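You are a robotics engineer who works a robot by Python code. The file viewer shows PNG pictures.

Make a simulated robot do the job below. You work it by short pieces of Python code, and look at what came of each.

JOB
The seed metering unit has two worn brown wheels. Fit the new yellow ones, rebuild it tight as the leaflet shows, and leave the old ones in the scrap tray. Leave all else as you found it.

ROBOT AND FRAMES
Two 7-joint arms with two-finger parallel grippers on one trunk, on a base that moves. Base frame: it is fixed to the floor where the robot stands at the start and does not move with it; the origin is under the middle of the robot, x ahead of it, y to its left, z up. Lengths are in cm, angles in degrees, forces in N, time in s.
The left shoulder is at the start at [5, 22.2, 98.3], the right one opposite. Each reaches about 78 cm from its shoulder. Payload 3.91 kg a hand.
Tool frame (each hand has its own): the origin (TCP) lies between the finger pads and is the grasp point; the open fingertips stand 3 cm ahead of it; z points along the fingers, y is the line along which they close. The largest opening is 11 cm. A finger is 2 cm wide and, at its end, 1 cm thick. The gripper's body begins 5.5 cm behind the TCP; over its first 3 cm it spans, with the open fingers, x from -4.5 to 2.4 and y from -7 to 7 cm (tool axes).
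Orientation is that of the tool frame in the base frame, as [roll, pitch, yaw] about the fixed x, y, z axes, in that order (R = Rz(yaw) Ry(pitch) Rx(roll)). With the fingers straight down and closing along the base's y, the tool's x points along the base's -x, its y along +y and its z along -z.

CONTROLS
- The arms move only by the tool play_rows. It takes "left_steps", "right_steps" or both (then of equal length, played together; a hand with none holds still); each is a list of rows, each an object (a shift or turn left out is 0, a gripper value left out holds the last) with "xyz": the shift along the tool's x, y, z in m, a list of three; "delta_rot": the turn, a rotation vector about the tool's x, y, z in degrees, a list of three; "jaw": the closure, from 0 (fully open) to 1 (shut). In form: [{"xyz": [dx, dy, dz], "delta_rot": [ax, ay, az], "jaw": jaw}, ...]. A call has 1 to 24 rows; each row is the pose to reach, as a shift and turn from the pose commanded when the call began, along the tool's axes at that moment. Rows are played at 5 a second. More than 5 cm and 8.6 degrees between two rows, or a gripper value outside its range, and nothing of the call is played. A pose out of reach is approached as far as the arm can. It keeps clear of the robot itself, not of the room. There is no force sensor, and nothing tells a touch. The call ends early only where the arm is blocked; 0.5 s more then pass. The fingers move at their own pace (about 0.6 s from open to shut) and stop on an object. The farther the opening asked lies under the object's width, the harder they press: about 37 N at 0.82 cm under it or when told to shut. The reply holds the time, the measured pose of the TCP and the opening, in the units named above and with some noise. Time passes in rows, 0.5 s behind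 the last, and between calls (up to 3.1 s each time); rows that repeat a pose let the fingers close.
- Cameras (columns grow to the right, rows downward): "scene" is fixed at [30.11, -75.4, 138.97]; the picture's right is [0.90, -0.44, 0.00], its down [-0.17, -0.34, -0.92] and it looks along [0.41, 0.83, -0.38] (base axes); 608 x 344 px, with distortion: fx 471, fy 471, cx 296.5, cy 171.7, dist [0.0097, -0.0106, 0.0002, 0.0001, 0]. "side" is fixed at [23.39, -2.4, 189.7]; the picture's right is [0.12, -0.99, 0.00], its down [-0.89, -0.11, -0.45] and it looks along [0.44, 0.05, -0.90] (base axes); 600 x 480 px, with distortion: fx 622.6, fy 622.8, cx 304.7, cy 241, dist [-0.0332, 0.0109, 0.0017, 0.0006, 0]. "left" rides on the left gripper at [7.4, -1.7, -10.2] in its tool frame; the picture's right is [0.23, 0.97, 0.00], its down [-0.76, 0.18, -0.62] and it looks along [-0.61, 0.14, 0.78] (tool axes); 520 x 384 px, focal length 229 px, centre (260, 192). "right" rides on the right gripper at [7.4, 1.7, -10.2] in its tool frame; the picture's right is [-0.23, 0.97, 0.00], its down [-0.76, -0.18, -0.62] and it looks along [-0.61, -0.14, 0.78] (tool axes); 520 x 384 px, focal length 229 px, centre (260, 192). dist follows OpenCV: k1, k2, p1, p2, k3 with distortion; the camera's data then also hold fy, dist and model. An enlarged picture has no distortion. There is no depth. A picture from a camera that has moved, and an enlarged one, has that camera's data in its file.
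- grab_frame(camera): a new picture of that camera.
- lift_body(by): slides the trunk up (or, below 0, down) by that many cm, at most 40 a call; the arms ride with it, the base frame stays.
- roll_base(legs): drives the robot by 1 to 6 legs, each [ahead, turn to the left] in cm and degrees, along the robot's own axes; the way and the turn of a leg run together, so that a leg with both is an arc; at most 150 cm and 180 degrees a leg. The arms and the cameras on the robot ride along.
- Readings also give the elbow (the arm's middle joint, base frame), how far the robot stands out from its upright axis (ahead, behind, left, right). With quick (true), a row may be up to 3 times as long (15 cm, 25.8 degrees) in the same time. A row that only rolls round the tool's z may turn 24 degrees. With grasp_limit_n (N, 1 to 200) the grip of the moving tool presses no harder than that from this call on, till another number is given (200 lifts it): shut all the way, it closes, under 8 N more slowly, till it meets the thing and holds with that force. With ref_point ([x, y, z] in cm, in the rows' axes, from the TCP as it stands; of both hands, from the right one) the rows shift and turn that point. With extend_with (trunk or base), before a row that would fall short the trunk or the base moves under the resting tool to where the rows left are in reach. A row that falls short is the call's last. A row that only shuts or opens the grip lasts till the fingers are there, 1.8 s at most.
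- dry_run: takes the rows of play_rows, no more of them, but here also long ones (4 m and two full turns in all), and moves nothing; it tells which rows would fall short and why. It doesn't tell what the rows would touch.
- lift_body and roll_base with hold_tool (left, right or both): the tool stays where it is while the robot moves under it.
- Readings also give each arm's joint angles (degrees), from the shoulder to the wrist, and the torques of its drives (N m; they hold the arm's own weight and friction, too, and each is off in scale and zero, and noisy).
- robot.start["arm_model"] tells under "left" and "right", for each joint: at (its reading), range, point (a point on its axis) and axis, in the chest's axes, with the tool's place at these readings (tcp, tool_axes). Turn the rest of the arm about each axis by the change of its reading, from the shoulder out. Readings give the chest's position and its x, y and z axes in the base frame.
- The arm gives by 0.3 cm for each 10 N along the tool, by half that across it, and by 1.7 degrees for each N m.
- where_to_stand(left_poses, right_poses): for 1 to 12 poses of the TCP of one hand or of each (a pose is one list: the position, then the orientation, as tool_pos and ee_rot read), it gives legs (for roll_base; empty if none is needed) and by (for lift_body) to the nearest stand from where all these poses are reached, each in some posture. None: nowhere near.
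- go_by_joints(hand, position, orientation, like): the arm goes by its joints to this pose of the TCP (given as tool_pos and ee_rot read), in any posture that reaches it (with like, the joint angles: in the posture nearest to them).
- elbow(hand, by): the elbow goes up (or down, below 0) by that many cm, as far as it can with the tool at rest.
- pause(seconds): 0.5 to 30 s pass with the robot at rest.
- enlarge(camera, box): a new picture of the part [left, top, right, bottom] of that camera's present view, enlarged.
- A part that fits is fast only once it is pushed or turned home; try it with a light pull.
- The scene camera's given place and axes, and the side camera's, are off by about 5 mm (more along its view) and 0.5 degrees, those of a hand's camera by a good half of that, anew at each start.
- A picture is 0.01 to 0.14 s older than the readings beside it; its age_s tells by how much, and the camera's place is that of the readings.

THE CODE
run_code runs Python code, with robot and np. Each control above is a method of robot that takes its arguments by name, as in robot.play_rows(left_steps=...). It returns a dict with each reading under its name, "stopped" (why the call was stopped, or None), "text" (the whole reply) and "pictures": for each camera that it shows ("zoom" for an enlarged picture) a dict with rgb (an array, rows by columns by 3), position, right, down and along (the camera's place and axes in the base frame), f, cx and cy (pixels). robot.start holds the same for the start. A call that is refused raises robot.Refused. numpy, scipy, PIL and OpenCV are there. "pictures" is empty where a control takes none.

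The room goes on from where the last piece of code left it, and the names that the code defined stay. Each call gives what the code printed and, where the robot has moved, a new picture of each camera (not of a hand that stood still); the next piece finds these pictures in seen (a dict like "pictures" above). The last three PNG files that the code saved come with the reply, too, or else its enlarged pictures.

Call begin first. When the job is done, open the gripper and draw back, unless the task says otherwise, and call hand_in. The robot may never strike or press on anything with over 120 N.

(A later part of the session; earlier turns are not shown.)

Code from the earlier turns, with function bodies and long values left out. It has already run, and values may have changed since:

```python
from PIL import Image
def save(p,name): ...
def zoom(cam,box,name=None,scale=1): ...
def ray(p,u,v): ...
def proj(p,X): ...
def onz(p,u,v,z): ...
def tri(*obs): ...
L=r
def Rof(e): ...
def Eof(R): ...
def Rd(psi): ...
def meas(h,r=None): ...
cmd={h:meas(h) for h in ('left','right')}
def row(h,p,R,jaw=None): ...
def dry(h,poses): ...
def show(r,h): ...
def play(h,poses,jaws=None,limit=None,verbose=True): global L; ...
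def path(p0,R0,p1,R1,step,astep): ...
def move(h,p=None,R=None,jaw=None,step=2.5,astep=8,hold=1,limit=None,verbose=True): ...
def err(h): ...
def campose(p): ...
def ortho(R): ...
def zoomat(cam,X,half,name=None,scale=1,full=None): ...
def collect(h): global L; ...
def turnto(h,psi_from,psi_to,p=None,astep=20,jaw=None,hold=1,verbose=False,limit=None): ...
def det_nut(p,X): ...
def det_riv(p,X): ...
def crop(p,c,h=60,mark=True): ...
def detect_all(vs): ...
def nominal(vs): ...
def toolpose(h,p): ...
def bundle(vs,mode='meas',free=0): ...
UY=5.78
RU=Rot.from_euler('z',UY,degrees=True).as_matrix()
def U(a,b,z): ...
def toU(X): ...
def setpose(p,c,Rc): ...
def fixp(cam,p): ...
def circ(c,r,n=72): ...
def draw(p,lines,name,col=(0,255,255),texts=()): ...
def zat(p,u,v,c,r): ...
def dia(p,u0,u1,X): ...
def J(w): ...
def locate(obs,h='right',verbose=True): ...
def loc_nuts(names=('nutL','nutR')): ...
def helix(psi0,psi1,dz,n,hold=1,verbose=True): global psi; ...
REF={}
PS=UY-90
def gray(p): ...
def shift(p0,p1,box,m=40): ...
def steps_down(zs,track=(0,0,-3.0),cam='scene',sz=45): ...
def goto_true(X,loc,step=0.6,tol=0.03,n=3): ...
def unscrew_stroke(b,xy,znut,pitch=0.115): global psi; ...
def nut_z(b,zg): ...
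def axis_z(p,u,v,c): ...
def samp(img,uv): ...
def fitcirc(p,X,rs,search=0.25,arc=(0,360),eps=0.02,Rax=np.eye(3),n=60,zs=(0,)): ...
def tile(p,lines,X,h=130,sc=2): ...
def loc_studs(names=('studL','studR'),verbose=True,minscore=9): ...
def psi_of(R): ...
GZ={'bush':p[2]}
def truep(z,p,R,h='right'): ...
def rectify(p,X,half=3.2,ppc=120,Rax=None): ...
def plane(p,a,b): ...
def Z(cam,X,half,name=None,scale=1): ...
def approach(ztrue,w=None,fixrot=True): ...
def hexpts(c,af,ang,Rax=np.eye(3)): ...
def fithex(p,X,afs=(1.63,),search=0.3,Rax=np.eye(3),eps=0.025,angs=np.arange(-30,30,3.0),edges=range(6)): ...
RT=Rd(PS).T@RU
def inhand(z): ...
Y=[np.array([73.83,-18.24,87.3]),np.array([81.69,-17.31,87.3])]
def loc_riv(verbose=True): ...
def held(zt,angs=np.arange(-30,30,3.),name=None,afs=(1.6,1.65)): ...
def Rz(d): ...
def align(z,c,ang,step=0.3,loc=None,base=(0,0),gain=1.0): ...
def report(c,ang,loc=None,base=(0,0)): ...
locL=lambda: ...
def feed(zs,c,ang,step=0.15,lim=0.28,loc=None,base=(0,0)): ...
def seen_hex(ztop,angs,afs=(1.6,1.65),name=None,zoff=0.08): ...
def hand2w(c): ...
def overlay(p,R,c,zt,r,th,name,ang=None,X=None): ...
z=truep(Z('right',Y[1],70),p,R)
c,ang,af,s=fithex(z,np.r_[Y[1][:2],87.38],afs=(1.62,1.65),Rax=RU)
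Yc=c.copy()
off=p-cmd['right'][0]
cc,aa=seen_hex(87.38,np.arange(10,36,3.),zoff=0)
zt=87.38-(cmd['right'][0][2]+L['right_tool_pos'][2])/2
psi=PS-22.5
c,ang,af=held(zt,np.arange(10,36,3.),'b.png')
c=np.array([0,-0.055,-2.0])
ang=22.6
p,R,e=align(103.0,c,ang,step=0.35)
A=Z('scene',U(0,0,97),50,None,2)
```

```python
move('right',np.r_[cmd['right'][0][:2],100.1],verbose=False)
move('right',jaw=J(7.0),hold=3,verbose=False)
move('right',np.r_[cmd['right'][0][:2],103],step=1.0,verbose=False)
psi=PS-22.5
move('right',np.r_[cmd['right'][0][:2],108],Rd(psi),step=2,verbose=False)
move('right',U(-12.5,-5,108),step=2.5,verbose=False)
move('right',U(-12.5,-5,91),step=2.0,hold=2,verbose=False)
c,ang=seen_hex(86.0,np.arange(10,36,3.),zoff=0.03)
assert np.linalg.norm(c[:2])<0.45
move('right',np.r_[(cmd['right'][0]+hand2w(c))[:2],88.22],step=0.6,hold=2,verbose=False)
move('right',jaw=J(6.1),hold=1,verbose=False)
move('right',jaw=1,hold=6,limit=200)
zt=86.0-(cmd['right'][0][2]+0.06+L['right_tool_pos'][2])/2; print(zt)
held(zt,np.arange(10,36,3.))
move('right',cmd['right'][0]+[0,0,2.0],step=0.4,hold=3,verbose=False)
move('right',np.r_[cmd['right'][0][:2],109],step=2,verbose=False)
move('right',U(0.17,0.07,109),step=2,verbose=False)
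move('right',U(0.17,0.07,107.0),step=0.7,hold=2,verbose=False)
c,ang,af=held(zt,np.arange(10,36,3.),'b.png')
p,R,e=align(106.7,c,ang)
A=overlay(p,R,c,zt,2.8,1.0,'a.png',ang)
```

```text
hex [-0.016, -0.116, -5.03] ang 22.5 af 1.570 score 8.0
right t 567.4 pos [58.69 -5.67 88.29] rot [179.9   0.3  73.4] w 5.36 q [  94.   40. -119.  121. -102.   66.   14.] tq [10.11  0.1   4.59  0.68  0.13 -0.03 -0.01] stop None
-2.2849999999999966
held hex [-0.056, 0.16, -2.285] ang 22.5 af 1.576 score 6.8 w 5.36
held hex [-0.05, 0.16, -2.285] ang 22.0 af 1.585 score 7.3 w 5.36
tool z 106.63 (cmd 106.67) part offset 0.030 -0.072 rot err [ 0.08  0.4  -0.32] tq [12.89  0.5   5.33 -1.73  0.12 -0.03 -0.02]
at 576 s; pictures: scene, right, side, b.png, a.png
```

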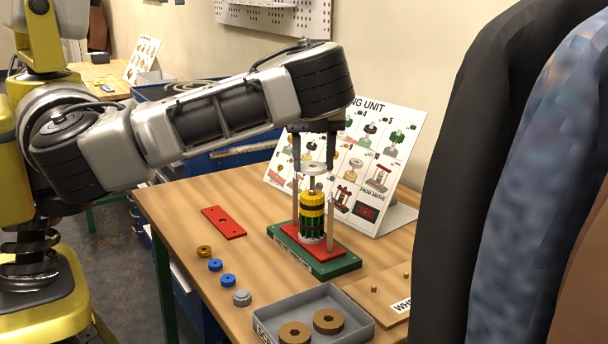

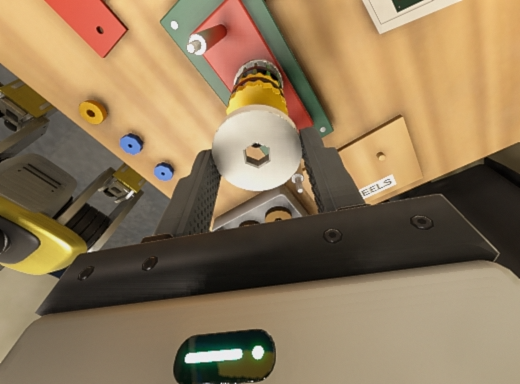

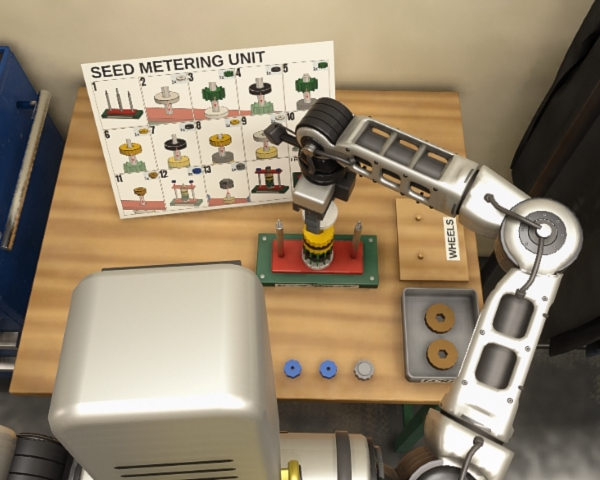

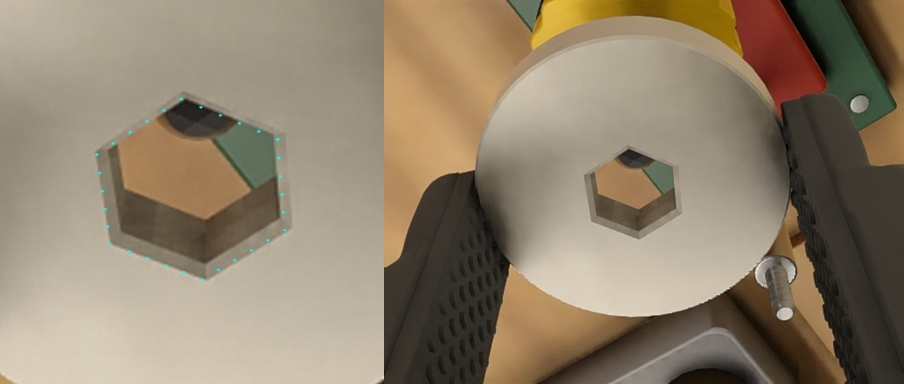

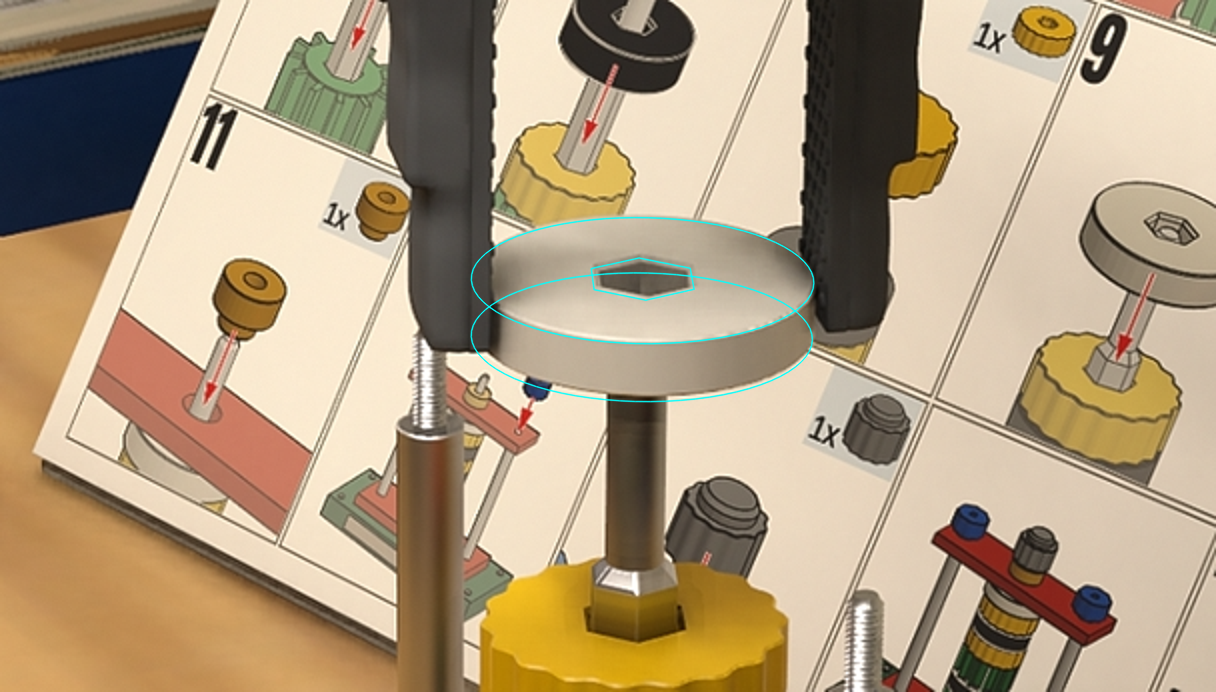

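```python
c2,ang2,af=held(zt,np.arange(10,36,3.))
c=np.array([-0.035,0.17,zt]); ang=(22.3+ang2)/2
align(105.0,c,ang,step=0.3)
p,R,e=align(102.85,c,ang,step=0.35)
if np.linalg.norm(e[:2])>0.07: align(102.75,c,ang)
ok=feed([102.4,102.1,101.8,101.55,101.4,101.25],c,ang)
A=Z('scene',U(0,0,98),50,None,2)
draw(A,[circ(U(0,0,99.17),2.8)],'a.png')
```

```text
held hex [-0.054, 0.16, -2.285] ang 22.0 af 1.585 score 7.5 w 5.36
tool z 104.98 (cmd 104.97) part offset -0.052 0.031 rot err [ 0.2  -0.29  0.4 ] tq [12.81  0.39  5.47 -1.56  0.16 -0.02  0.  ]
tool z 102.86 (cmd 102.82) part offset 0.036 -0.005 rot err [-0.2  -0.15 -0.16] tq [13.34  0.56  5.49 -1.43  0.16 -0.02 -0.01]
tool z 102.50 (cmd 102.40) part offset -0.012 0.041 rot err [-0.19 -0.08 -0.11] tq [12.67 -0.29  5.22 -1.77  0.03 -0.13 -0.05]
tool z 102.07 (cmd 102.10) part offset -0.040 0.051 rot err [-0.19 -0.04 -0.18] tq [12.87 -0.28  5.26 -1.36  0.12 -0.06  0.02]
tool z 101.74 (cmd 101.80) part offset -0.045 0.023 rot err [-0.27 -0.09 -0.22] tq [12.9  -0.11  5.68 -1.55  0.14 -0.21 -0.01]
tool z 101.59 (cmd 101.55) part offset -0.006 0.016 rot err [-0.22 -0.11 -0.11] tq [12.76  0.41  5.26 -1.31  0.08 -0.09  0.01]
tool z 101.44 (cmd 101.40) part offset -0.005 0.003 rot err [-0.22 -0.11 -0.17] tq [12.34  0.02  5.14 -1.26  0.05 -0.13  0.02]
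tool z 101.44 (cmd 101.25) part offset -0.007 0.004 rot err [-0.24 -0.19 -0.17] tq [11.1  -0.3   4.38 -1.31  0.13 -0.14 -0.02]
at 583 s; pictures: scene, right, side, a.png
```

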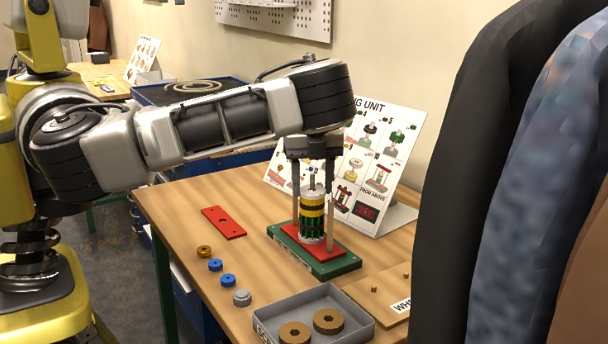

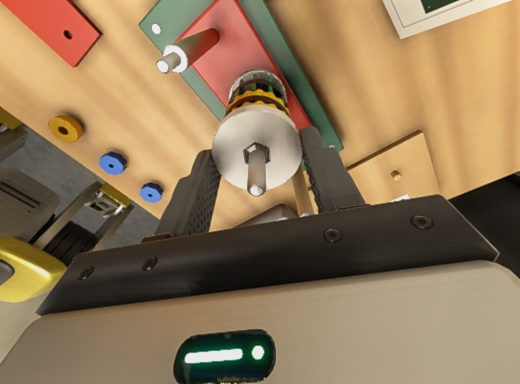

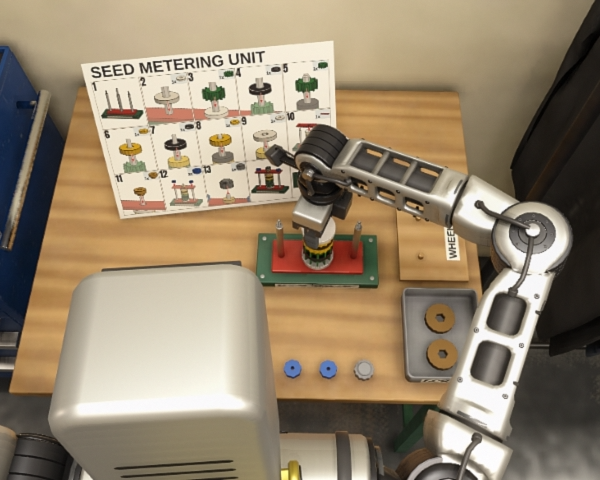

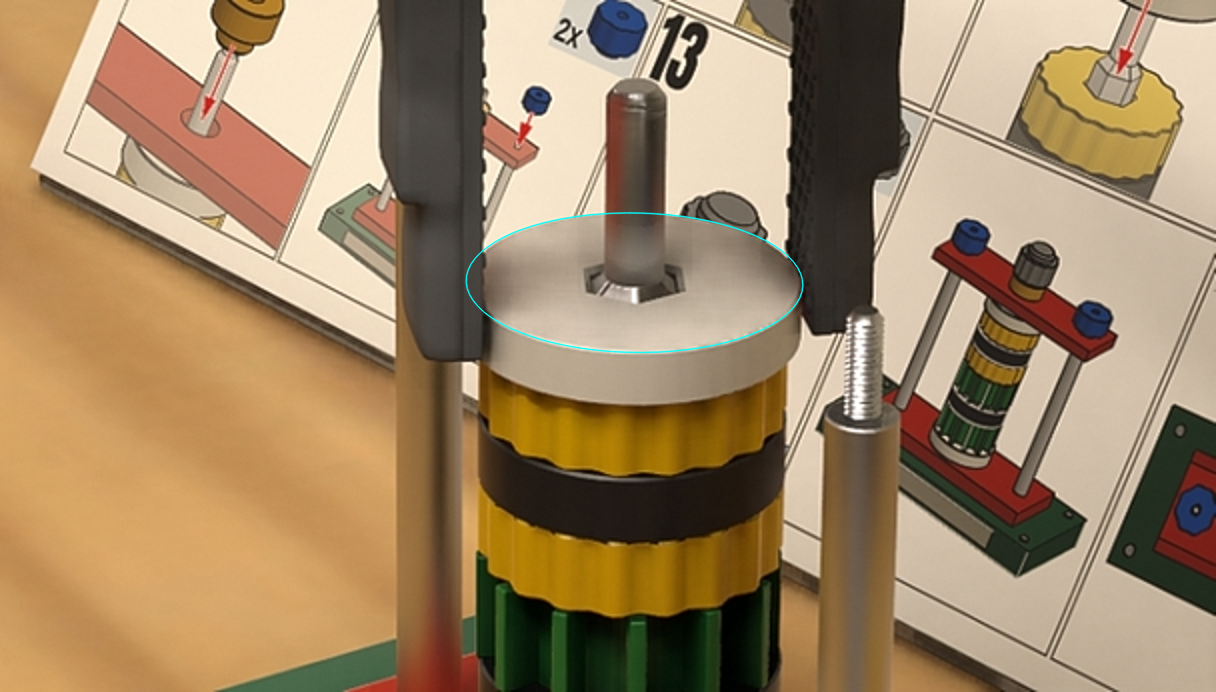

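```python
move('right',np.r_[cmd['right'][0][:2],101.38],verbose=False)
move('right',jaw=J(7.0),hold=3,verbose=False)
move('right',np.r_[cmd['right'][0][:2],104],step=1.0,verbose=False)
psi=PS
move('right',np.r_[cmd['right'][0][:2],109],step=2,verbose=False)
move('right',U(-11,21,109),Rd(psi),step=2.5,jaw=J(6.4),verbose=False)
move('right',U(-11,21,91),step=2.0,hold=2,verbose=False)
move('right',U(-11,21,89.3),step=0.6,hold=2)
def plate_in_hand(zt,name=None,search=0.35):
    z1=inhand(zoom('right',[214,122,302,187])); z2=inhand(zoom('right',[180,2,268,67]))
    c1,r1,s1=fitcirc(z1,[0,0,zt],np.arange(.88,1.0,.02),search=search); c2,r2,s2=fitcirc(z2,[0,6.5,zt],np.arange(.32,.42,.02),search=search)
    d=c2-c1; a=np.degrees(np.arctan2(-d[0],d[1]))
    print('centre',c1.round(3).tolist(),'r %.3f'%r1,'left',c2.round(3).tolist(),'r %.3f'%r2,'dist %.3f ang %.2f'%(np.linalg.norm(d),a),s1,s2)
    if name: Image.fromarray(np.hstack([tile(z1,[circ(c1,r1)],c1,h=220),tile(z2,[circ(c2,r2)],c2,h=220)])).save(name)
    return c1,c2,a
c1,c2,a=plate_in_hand(85.7-89.35,'a.png')
```

```text
right t 593.1 pos [57.56 20.64 89.37] rot [-179.8    0.1   95.8] w 6.42 q [  92.  -10. -113.   81.  -84.   68.   -0.] tq [11.2   1.01  4.75 -0.54  0.04 -0.14  0.  ] stop None
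centre [0.018, -0.01, -3.65] r 0.956 left [-0.002, 6.53, -3.65] r 0.400 dist 6.540 ang 0.18 6.068217 9.091006
at 593 s; pictures: scene, right, side, a.png
```

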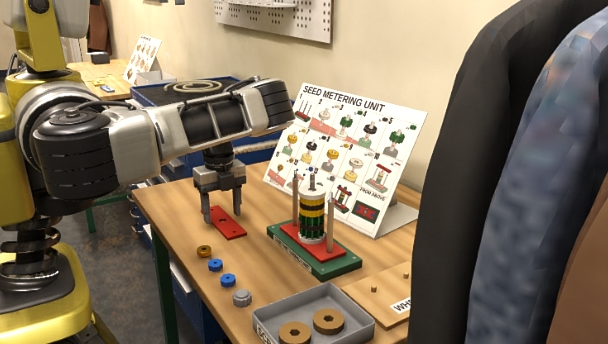

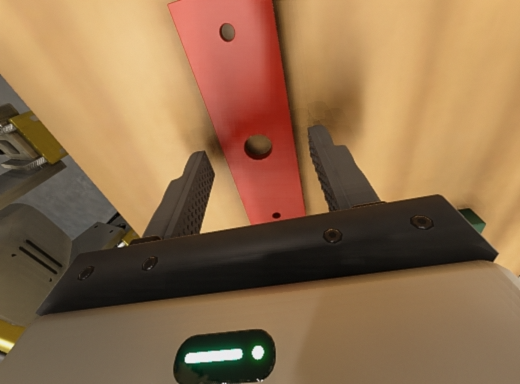

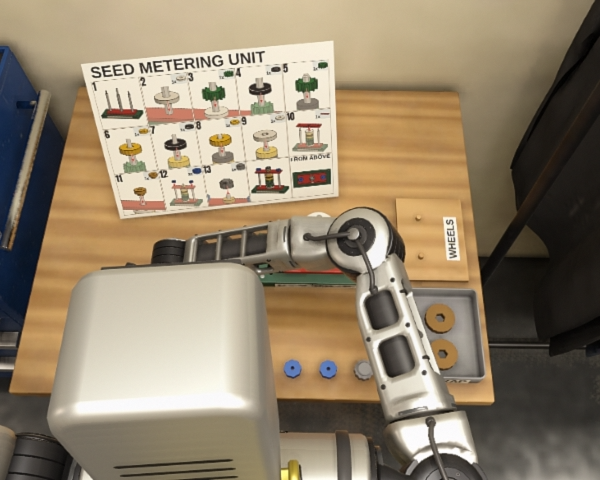

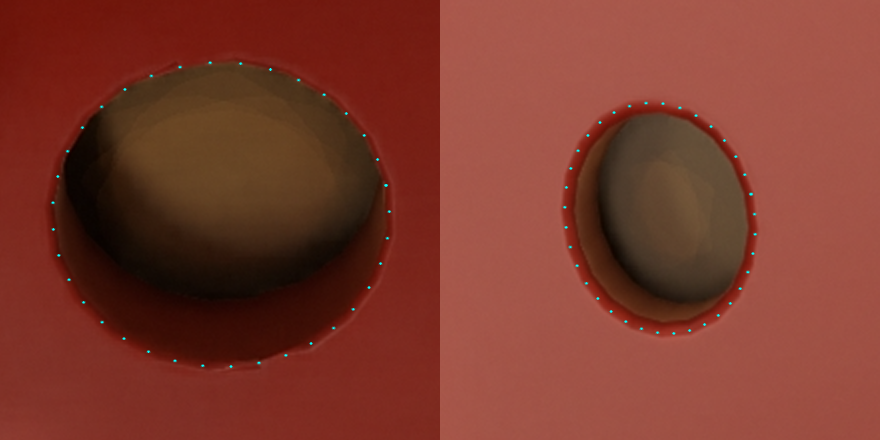

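```python
move('right',U(-11,21,88.09),step=0.3,hold=2,verbose=False)
move('right',jaw=J(5.2),hold=1,verbose=False)
move('right',jaw=1,hold=6,limit=200)
zt=-2.45
plate_in_hand(zt)
move('right',cmd['right'][0]+[0,0,2.0],step=0.4,hold=2,verbose=False)
move('right',np.r_[cmd['right'][0][:2],109],step=2,verbose=False)
move('right',U(0.17,0.07,109),step=2,verbose=False)
move('right',U(0.17,0.07,106.8),step=0.7,hold=2,verbose=False)
c1,c2,ang=plate_in_hand(zt,'b.png')
p,R=loc_riv()
def plate_overlay(p,R,name):
    A=Z('scene',U(0,0,101.5),50,None,2); Rh_=R@RT@Rz(ang); C=p+R@RT@c1
    rect=np.array([[-2.36,-8.19,0],[2.36,-8.19,0],[2.36,8.19,0],[-2.36,8.19,0],[-2.36,-8.19,0]])@Rh_.T+C
    draw(A,[rect,circ(C,0.95),circ(C+Rh_@[0,6.5,0],.39),circ(C+Rh_@[0,-6.5,0],.39)],name)
    print('holes',toU(C+Rh_@[0,6.5,0]),toU(C),toU(C+Rh_@[0,-6.5,0]))
plate_overlay(p,R,'a.png')
```

```text
right t 597.2 pos [57.71 20.54 88.12] rot [-179.7    0.1   95.9] w 4.73 q [  91.  -11. -114.   80.  -84.   67.   -1.] tq [11.43  0.39  4.95 -0.73  0.11 -0.05  0.01] stop None
centre [-0.014, -0.002, -2.45] r 0.964 left [-0.03, 6.578, -2.45] r 0.404 dist 6.580 ang 0.14 5.975957 9.171517
centre [-0.018, -0.002, -2.45] r 0.960 left [0.05, 6.598, -2.45] r 0.328 dist 6.600 ang -0.59 6.8978367 11.406762
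0 rivets
Traceback (most recent call last):
  File "code77", line 11, in <module>
    p,R=loc_riv()
        ~~~~~~~^^
  File "code62", line 14, in loc_riv
    return locate(obs,verbose=verbose)
  File "code19", line 4, in locate
    p0,R0=toolpose(h,obs[0][0]); pm,Rm=meas(h)
                     ~~~^^^
IndexError: list index out of range
at 605 s; pictures: scene, right, side, b.png
```

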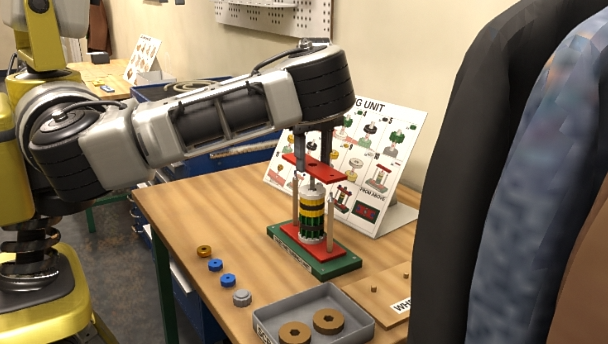

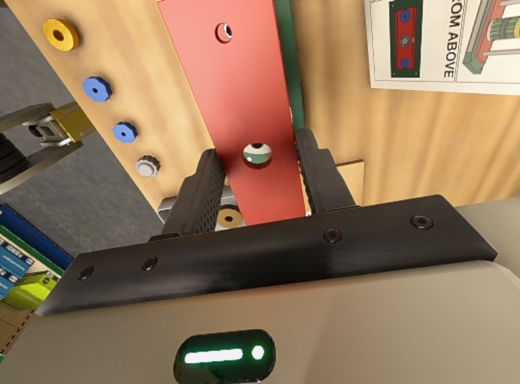

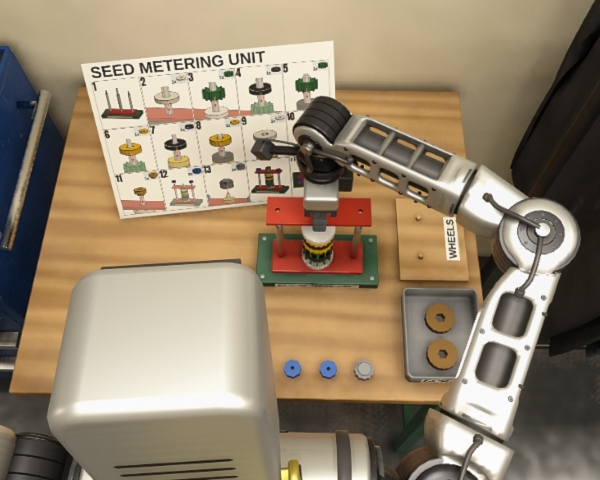

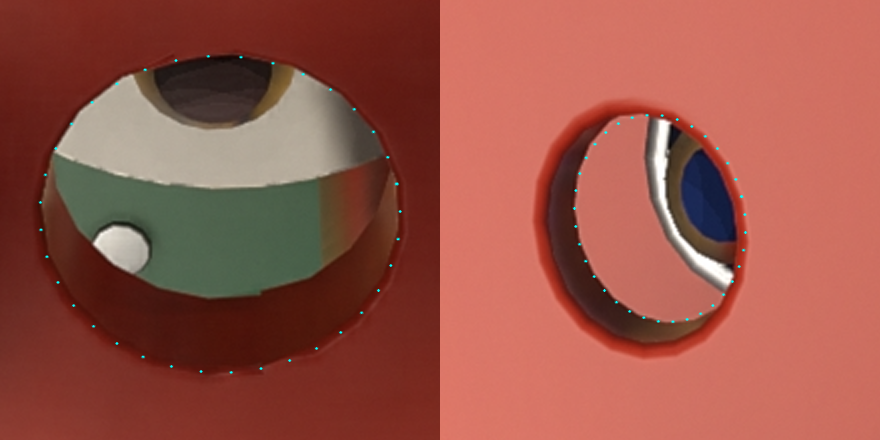

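```python
def plate_fixed(zg,name=None):
    out=[];T=[]
    for b in (6.5,-6.5):
        X=U(0,b,zg); s=Z('side',X,50); c,r,sc=fitcirc(s,X,np.arange(.36,.42,.02),search=0.35,eps=0.03); T.append(tile(s,[circ(c,r)],c,h=90,sc=4))
        a=Z('scene',X,50); c2,r2,sc2=fitcirc(a,X,0.38,search=0.6,eps=0.06); T.append(tile(a,[circ(c2,r2)],c2,h=90,sc=4))
        Xt,e=tri((s,*proj(s,c)),(a,*proj(a,c2))); print(b,'side',toU(c).round(3),'tri',toU(Xt).round(3),e,round(float(sc),1),round(float(sc2),1)); out.append((s,c,Xt))
    if name: Image.fromarray(np.hstack(T)).save(name)
    return out
o=plate_fixed(106.85-2.38,'a.png')
A=Z('scene',U(0,0,102.5),50,'b.png',2)
```

```text
6.5 side [  0.14   6.58 104.47] tri [  0.14   6.59 104.39] [0.04, 0.04] 8.4 4.1
-6.5 side [  0.15  -6.44 104.47] tri [  0.1   -6.43 104.56] [0.0, 0.0] 7.8 8.8
at 605 s; pictures: a.png, b.png
```

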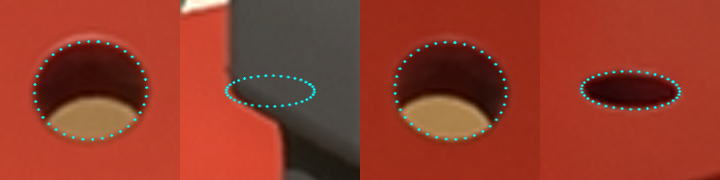

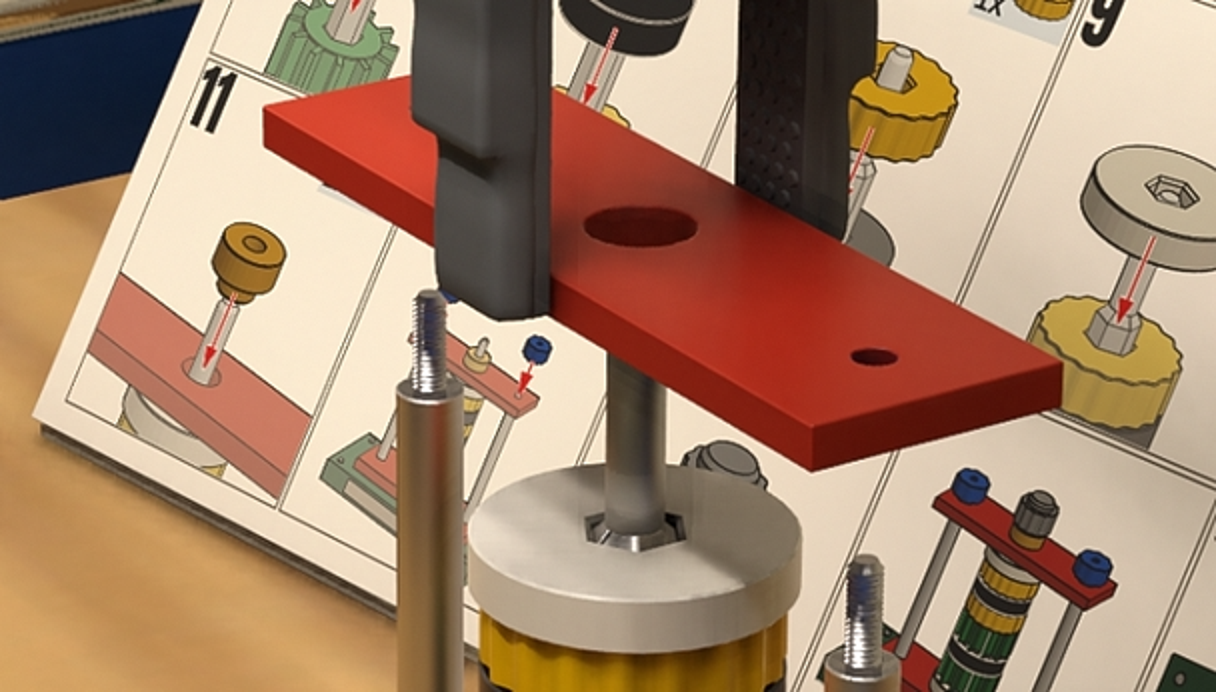

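```python
move('right',cmd['right'][0]+RU@np.array([-0.09,-0.07,-2.45]),step=0.3,hold=2)
o=plate_fixed(102.11,'a.png')
B=zoom('right',[150,0,370,220],'b.png',2)
```

```text
right t 607.7 pos [ 70.83   0.75 104.24] rot [-179.7    0.1   95.8] w 4.73 q [ 105.   26. -102.   89.  -77.   85.  -29.] tq [13.57 -0.2   5.9  -1.44  0.17 -0.04 -0.02] stop None
6.5 side [ -0.07   6.53 102.11] tri [ -0.     6.57 101.83] [0.07, 0.07] 8.5 3.6
-6.5 side [ -0.07  -6.46 102.11] tri [ -0.04  -6.47 102.06] [0.0, 0.0] 7.7 9.0
at 608 s; pictures: scene, right, side, a.png, b.png
```

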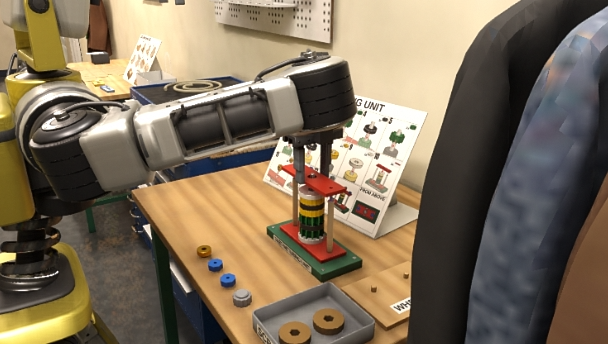

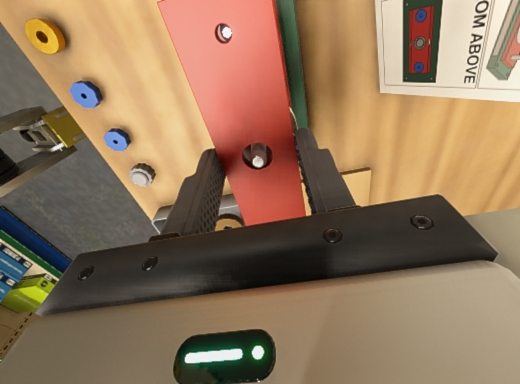

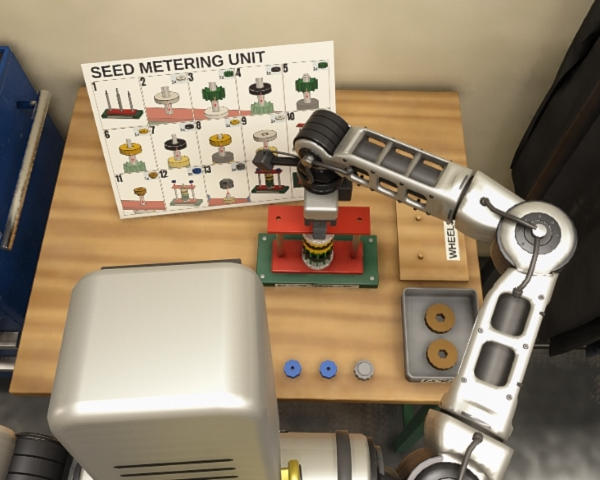

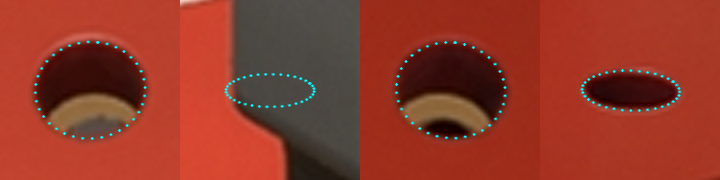

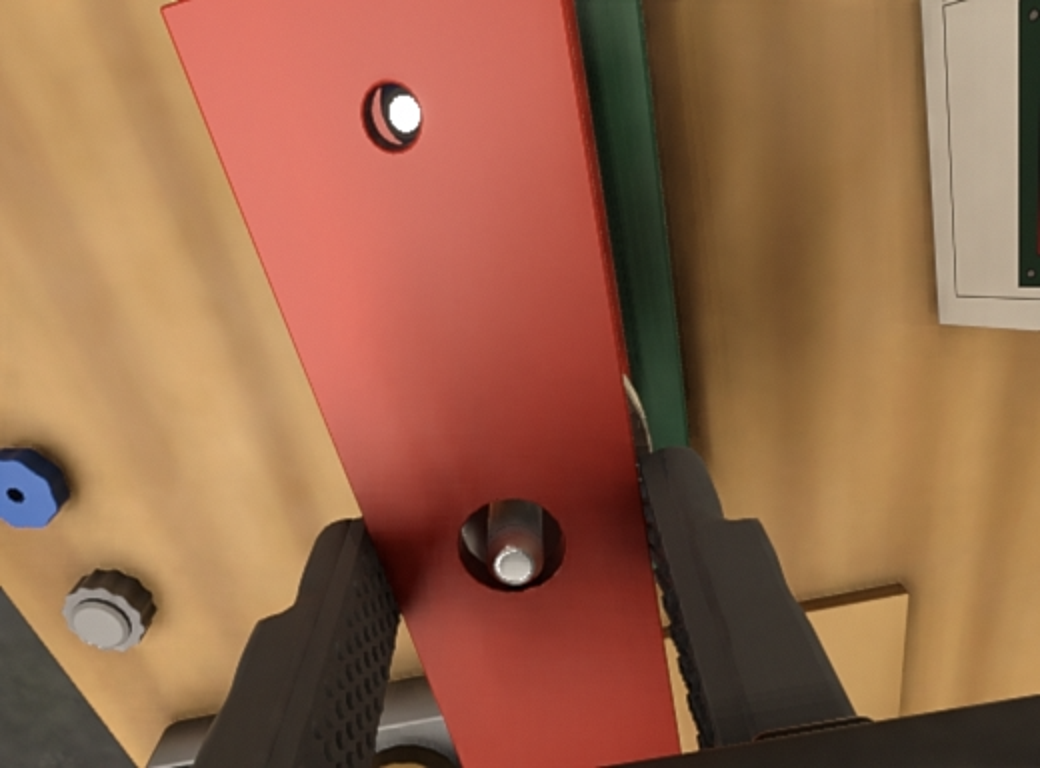

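```python
move('right',cmd['right'][0]+RU@np.array([0.02,-0.02,0]),hold=0,verbose=False)
cP=np.array([-0.02,0.06,-2.3])
ok=feed([104.05,103.8,103.5,103.1,102.75,102.55,102.4,102.27],cP,0.1)
A=Z('scene',U(0,0,100),50,None,2)
draw(A,[[U(-2.36,8.18,100.16),U(-2.36,-8.18,100.16),U(2.36,-8.18,100.16)]],'a.png')
```

```text
tool z 104.06 (cmd 104.05) part offset -0.051 0.027 rot err [-0.11  0.27  0.17] tq [13.29  0.38  5.72 -1.5   0.09 -0.1  -0.03]
tool z 103.80 (cmd 103.80) part offset -0.028 0.015 rot err [-0.15  0.3   0.18] tq [13.67  0.38  5.86 -1.23  0.15 -0.03  0.01]
tool z 103.59 (cmd 103.50) part offset -0.028 0.020 rot err [-0.16  0.26  0.14] tq [13.44  0.01  5.81 -1.4   0.09 -0.09  0.  ]
tool z 103.17 (cmd 103.10) part offset -0.020 -0.021 rot err [-0.16  0.28  0.16] tq [13.18  0.8   5.73 -1.1   0.05 -0.11 -0.03]
tool z 102.85 (cmd 102.75) part offset -0.015 -0.067 rot err [-0.16  0.3   0.15] tq [13.39  0.27  5.76 -1.2   0.1  -0.09  0.  ]
tool z 102.61 (cmd 102.55) part offset -0.043 -0.060 rot err [-0.16  0.28  0.1 ] tq [13.55  0.1   5.83 -1.09  0.08 -0.09  0.03]
tool z 102.45 (cmd 102.40) part offset -0.077 -0.031 rot err [-0.16  0.24  0.19] tq [13.01  0.38  5.5  -1.    0.03 -0.18  0.02]
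tool z 102.45 (cmd 102.27) part offset -0.057 -0.040 rot err [-0.14  0.23  0.21] tq [11.93  0.59  5.02 -1.27  0.02 -0.12 -0.04]
at 614 s; pictures: scene, right, side, a.png
```

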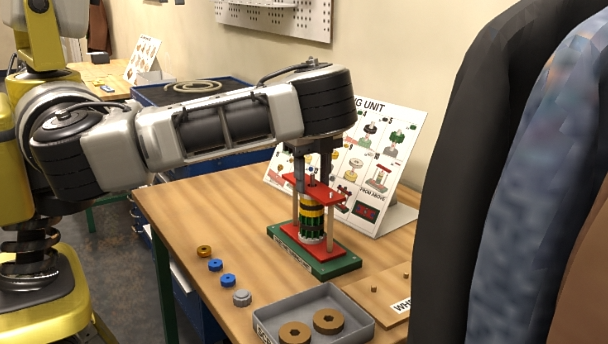

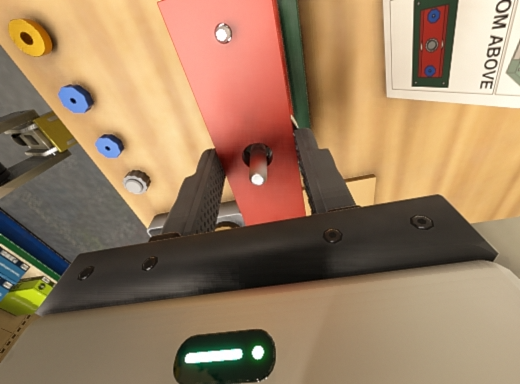

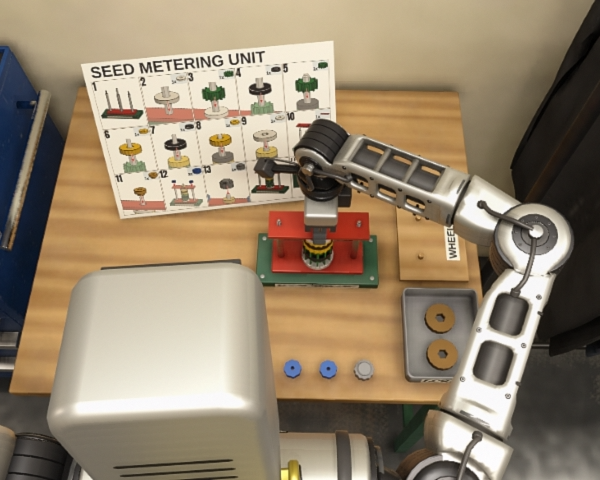

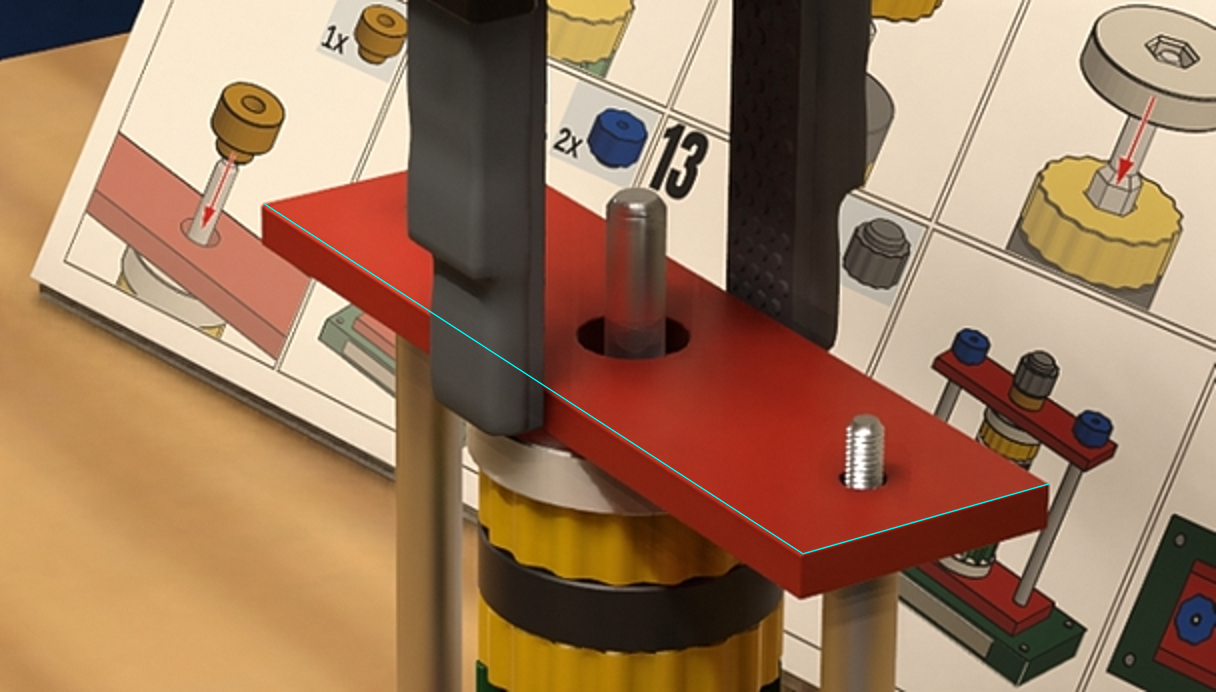

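```python
move('right',np.r_[cmd['right'][0][:2],102.4],verbose=False)
move('right',jaw=J(6.3),hold=3,verbose=False)
move('right',np.r_[cmd['right'][0][:2],105],step=1.0,verbose=False)
move('right',np.r_[cmd['right'][0][:2],109],step=2,verbose=False)
move('right',U(-20,10,109),Rd(PS),step=2.5,jaw=J(4.6),verbose=False)
move('right',U(-20,10,92),step=2.0,hold=2,verbose=False)
move('right',U(-20,10,90.2),step=0.6,hold=2)
def round_in_hand(zt,rs,name=None,search=0.35,z=None,arc=(0,360)):
    z=inhand(z or zoom('right',[214,118,302,183]))
    c,r,s=fitcirc(z,[0,0,zt],rs,search=search,arc=arc); print('circle',c.round(3).tolist(),'r %.3f score %.1f'%(r,s),'w',L['right_width'])
    if name: Image.fromarray(np.hstack([tile(z,[circ(c,r)],c,h=192,sc=1.5 if r<1 else 1),z['rgb']])).save(name)
    return c,r
print('reference, gripped on the shaft:'); round_in_hand(101.15-GZ['bush'],np.arange(.48,.62,.02),'b.png',z=REF['bush'])
c,r=round_in_hand(86.7-90.3,np.arange(.48,.62,.02),'a.png')
```

```text
right t 623.3 pos [49.86  8.63 90.3 ] rot [-179.8    0.1   95.9] w 4.54 q [  98.    8. -116.  119.  -95.   64.   21.] tq [ 9.63  1.2   4.27  0.26  0.04 -0.11 -0.02] stop None
reference, gripped on the shaft:
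circle [0.006, 0.03, -2.232] r 0.544 score 8.1 w 4.54
circle [-0.094, 0.042, -3.6] r 0.544 score 12.6 w 4.54
at 623 s; pictures: scene, right, side, b.png, a.png
```

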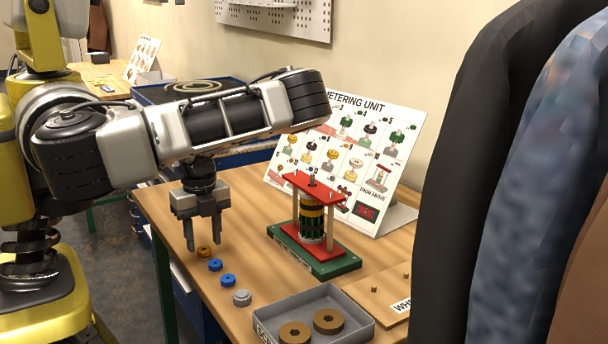

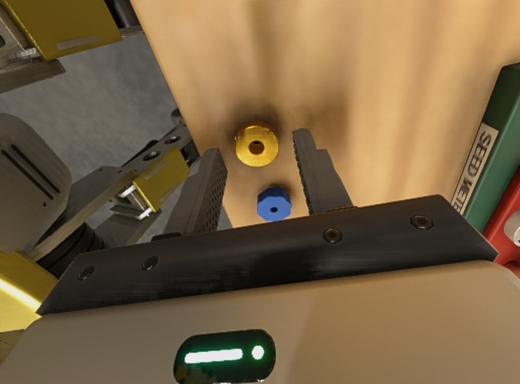

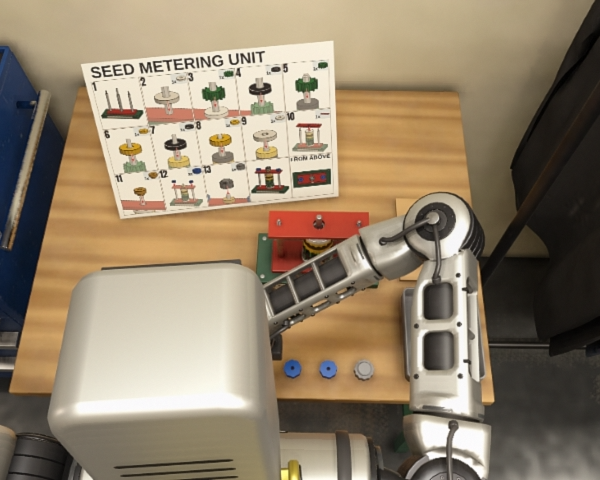

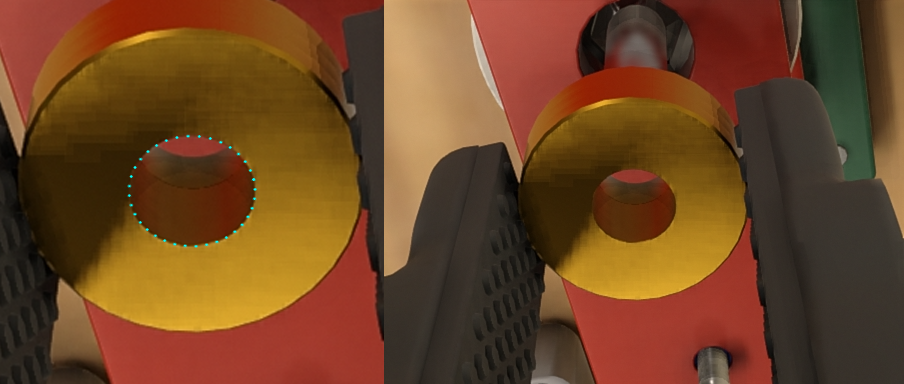

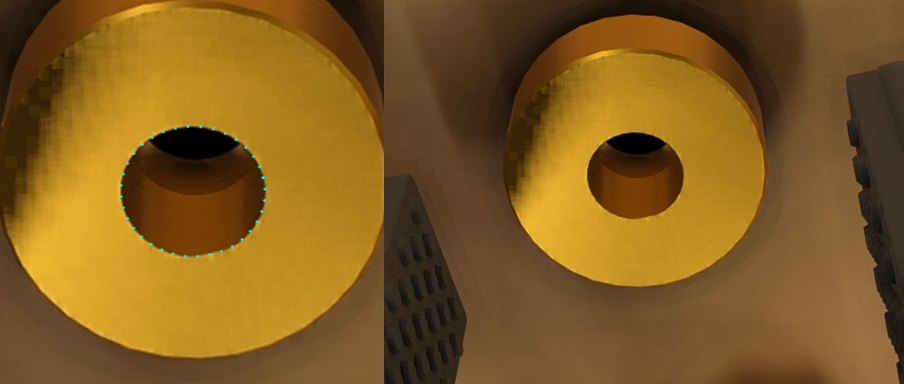

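```python
move('right',np.r_[(cmd['right'][0]+hand2w(c))[:2],88.8],step=0.4,hold=2,verbose=False)
move('right',jaw=J(3.5),hold=1,verbose=False)
move('right',jaw=1,hold=6,limit=25)
zt=-2.23
move('right',cmd['right'][0]+[0,0,2.0],step=0.4,hold=2,verbose=False)
move('right',np.r_[cmd['right'][0][:2],109.5],step=2,verbose=False)
move('right',U(0.17,0.07,109.5),step=2,verbose=False)
move('right',U(0.17,0.07,107.5),step=0.7,hold=2,verbose=False)
c,r=round_in_hand(zt,np.arange(.48,.62,.02),'b.png')
def align2(z,c,step=0.3,base=(0,0),loc=None,ang=0):
    """position only: keeps the commanded turn"""
    p,R=(loc or locL)()
    e=p+R@RT@np.array([c[0],c[1],-3.3])-U(base[0],base[1],0)
    move('right',np.r_[cmd['right'][0][:2]-e[:2],z],step=step,hold=2,verbose=False)
    return report(c,ang,loc,base)
p,R,e=align2(106.9,c)
A=overlay(p,R,c,zt,1.5,1.0,'a.png')
```

```text
right t 627.2 pos [49.77  8.65 88.85] rot [-179.8    0.1   95.9] w 2.92 q [  96.    7. -118.  118.  -97.   63.   22.] tq [ 9.81  0.74  4.54  0.26  0.12 -0.03 -0.01] stop None
circle [-0.002, -0.07, -2.23] r 0.548 score 8.2 w 2.92
tool z 106.88 (cmd 106.90) part offset 0.116 -0.061 rot err [-0.11  0.23  0.07] tq [12.95  0.09  5.61 -1.52  0.13 -0.03  0.  ]
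at 636 s; pictures: scene, right, side, b.png, a.png
```

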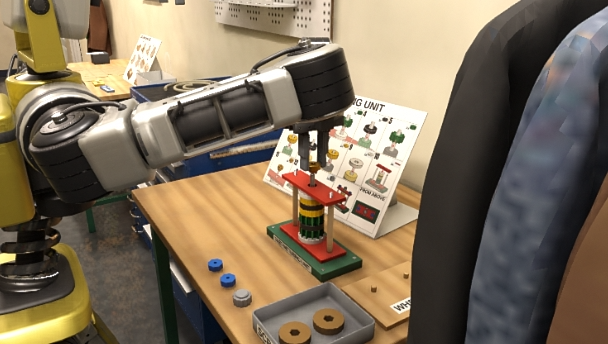

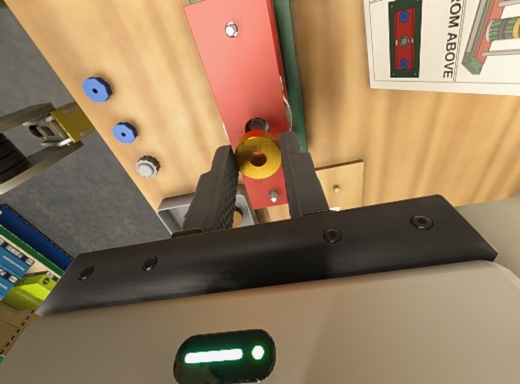

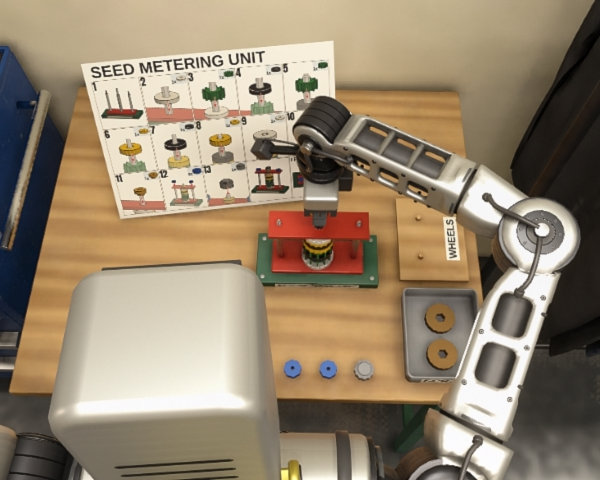

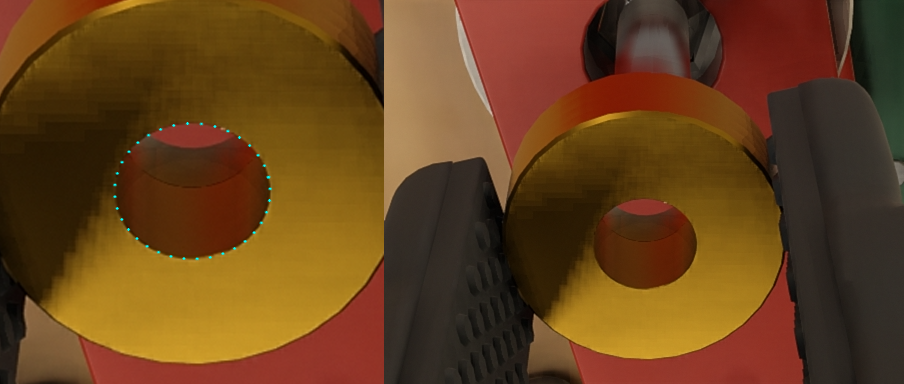

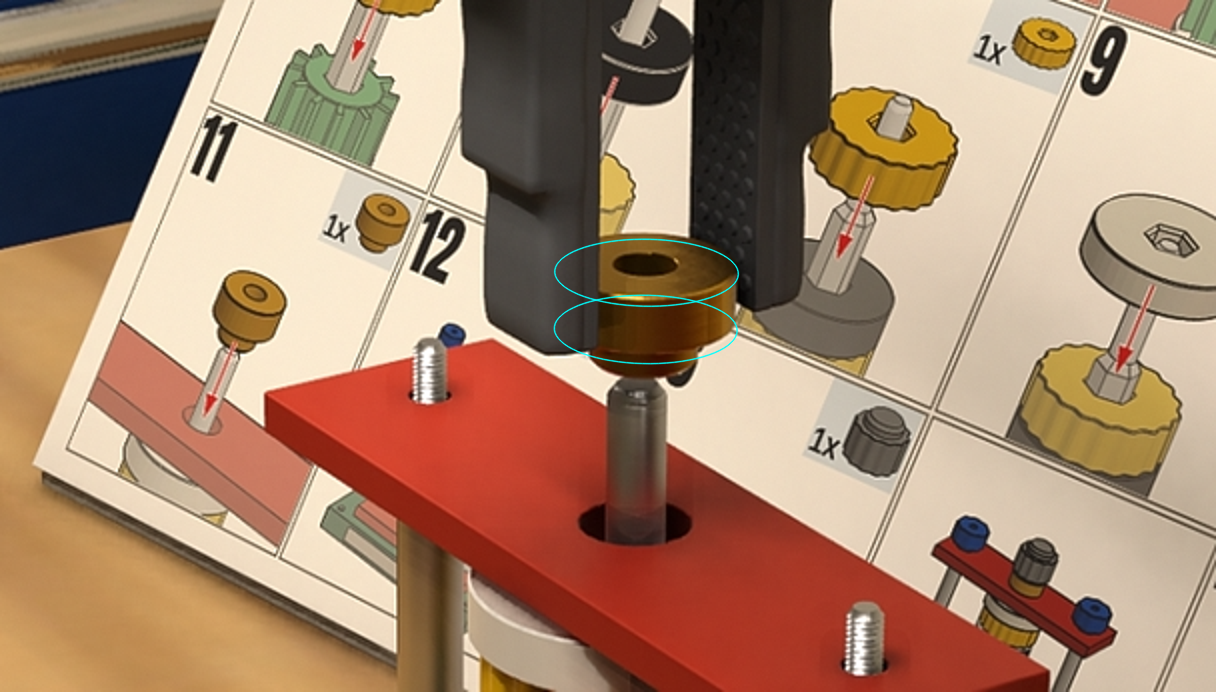

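```python
c=np.array([0,-0.03,-2.16])
p,R,e=align2(106.7,c,step=0.15)
if np.linalg.norm(e[:2])>0.08: p,R,e=align2(106.62,c,step=0.15)
ok=feed([106.35,106.1,105.7,105.1,104.5,104.1,103.85,103.6,103.35,103.2,103.05],c,0)
A=Z('scene',U(0,0,101),50,None,2)
draw(A,[circ(U(0,0,101.15),1.5)],'a.png')
```

```text
tool z 106.71 (cmd 106.70) part offset -0.133 -0.091 rot err [-0.15  0.21  0.08] tq [12.93  0.42  5.56 -1.71  0.17 -0.01  0.  ]
tool z 106.73 (cmd 106.62) part offset 0.089 0.017 rot err [-0.13  0.21  0.08] tq [13.3   0.03  5.52 -1.43  0.12 -0.04  0.  ]
tool z 106.32 (cmd 106.35) part offset 0.082 0.027 rot err [-0.08  0.2   0.11] tq [12.88  0.33  5.44 -1.4   0.1  -0.08  0.01]
tool z 106.26 (cmd 106.10) part offset 0.061 0.018 rot err [-0.09  0.28  0.07] tq [12.16  0.24  5.09 -1.45  0.   -0.26  0.02]
tool z 105.72 (cmd 105.70) part offset 0.030 0.013 rot err [-0.11  0.27  0.07] tq [12.98  0.03  5.63 -1.56  0.07 -0.21  0.01]
tool z 105.25 (cmd 105.10) part offset 0.030 0.017 rot err [-0.24  0.28  0.05] tq [13.04 -0.54  5.64 -1.86  0.05 -0.46 -0.03]
tool z 104.46 (cmd 104.50) part offset -0.001 0.005 rot err [-0.17  0.4   0.03] tq [13.18  0.41  5.61 -1.97 -0.39 -0.71  0.03]
tool z 104.18 (cmd 104.10) part offset 0.012 0.015 rot err [-0.18  0.42  0.  ] tq [13.17  0.22  5.7  -2.01 -0.3  -0.69  0.01]
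tool z 103.93 (cmd 103.85) part offset 0.011 0.011 rot err [-0.19  0.43  0.04] tq [12.99 -0.24  5.76 -2.19 -0.23 -0.74 -0.04]
tool z 103.58 (cmd 103.60) part offset 0.020 -0.001 rot err [-0.15  0.3   0.06] tq [13.21 -0.66  6.01 -1.92 -0.04 -0.48  0.05]
tool z 103.35 (cmd 103.35) part offset 0.002 -0.011 rot err [-0.13  0.29 -0.03] tq [13.09 -0.42  5.74 -1.59 -0.1  -0.63  0.04]
tool z 103.25 (cmd 103.20) part offset 0.008 0.012 rot err [-0.14  0.18  0.05] tq [12.98  0.4   5.44 -1.18  0.12 -0.18  0.02]
tool z 103.24 (cmd 103.05) part offset 0.016 0.014 rot err [-0.13  0.08  0.05] tq [11.3   0.29  4.51 -0.93  0.12 -0.22  0.02]
at 647 s; pictures: scene, right, side, a.png
```

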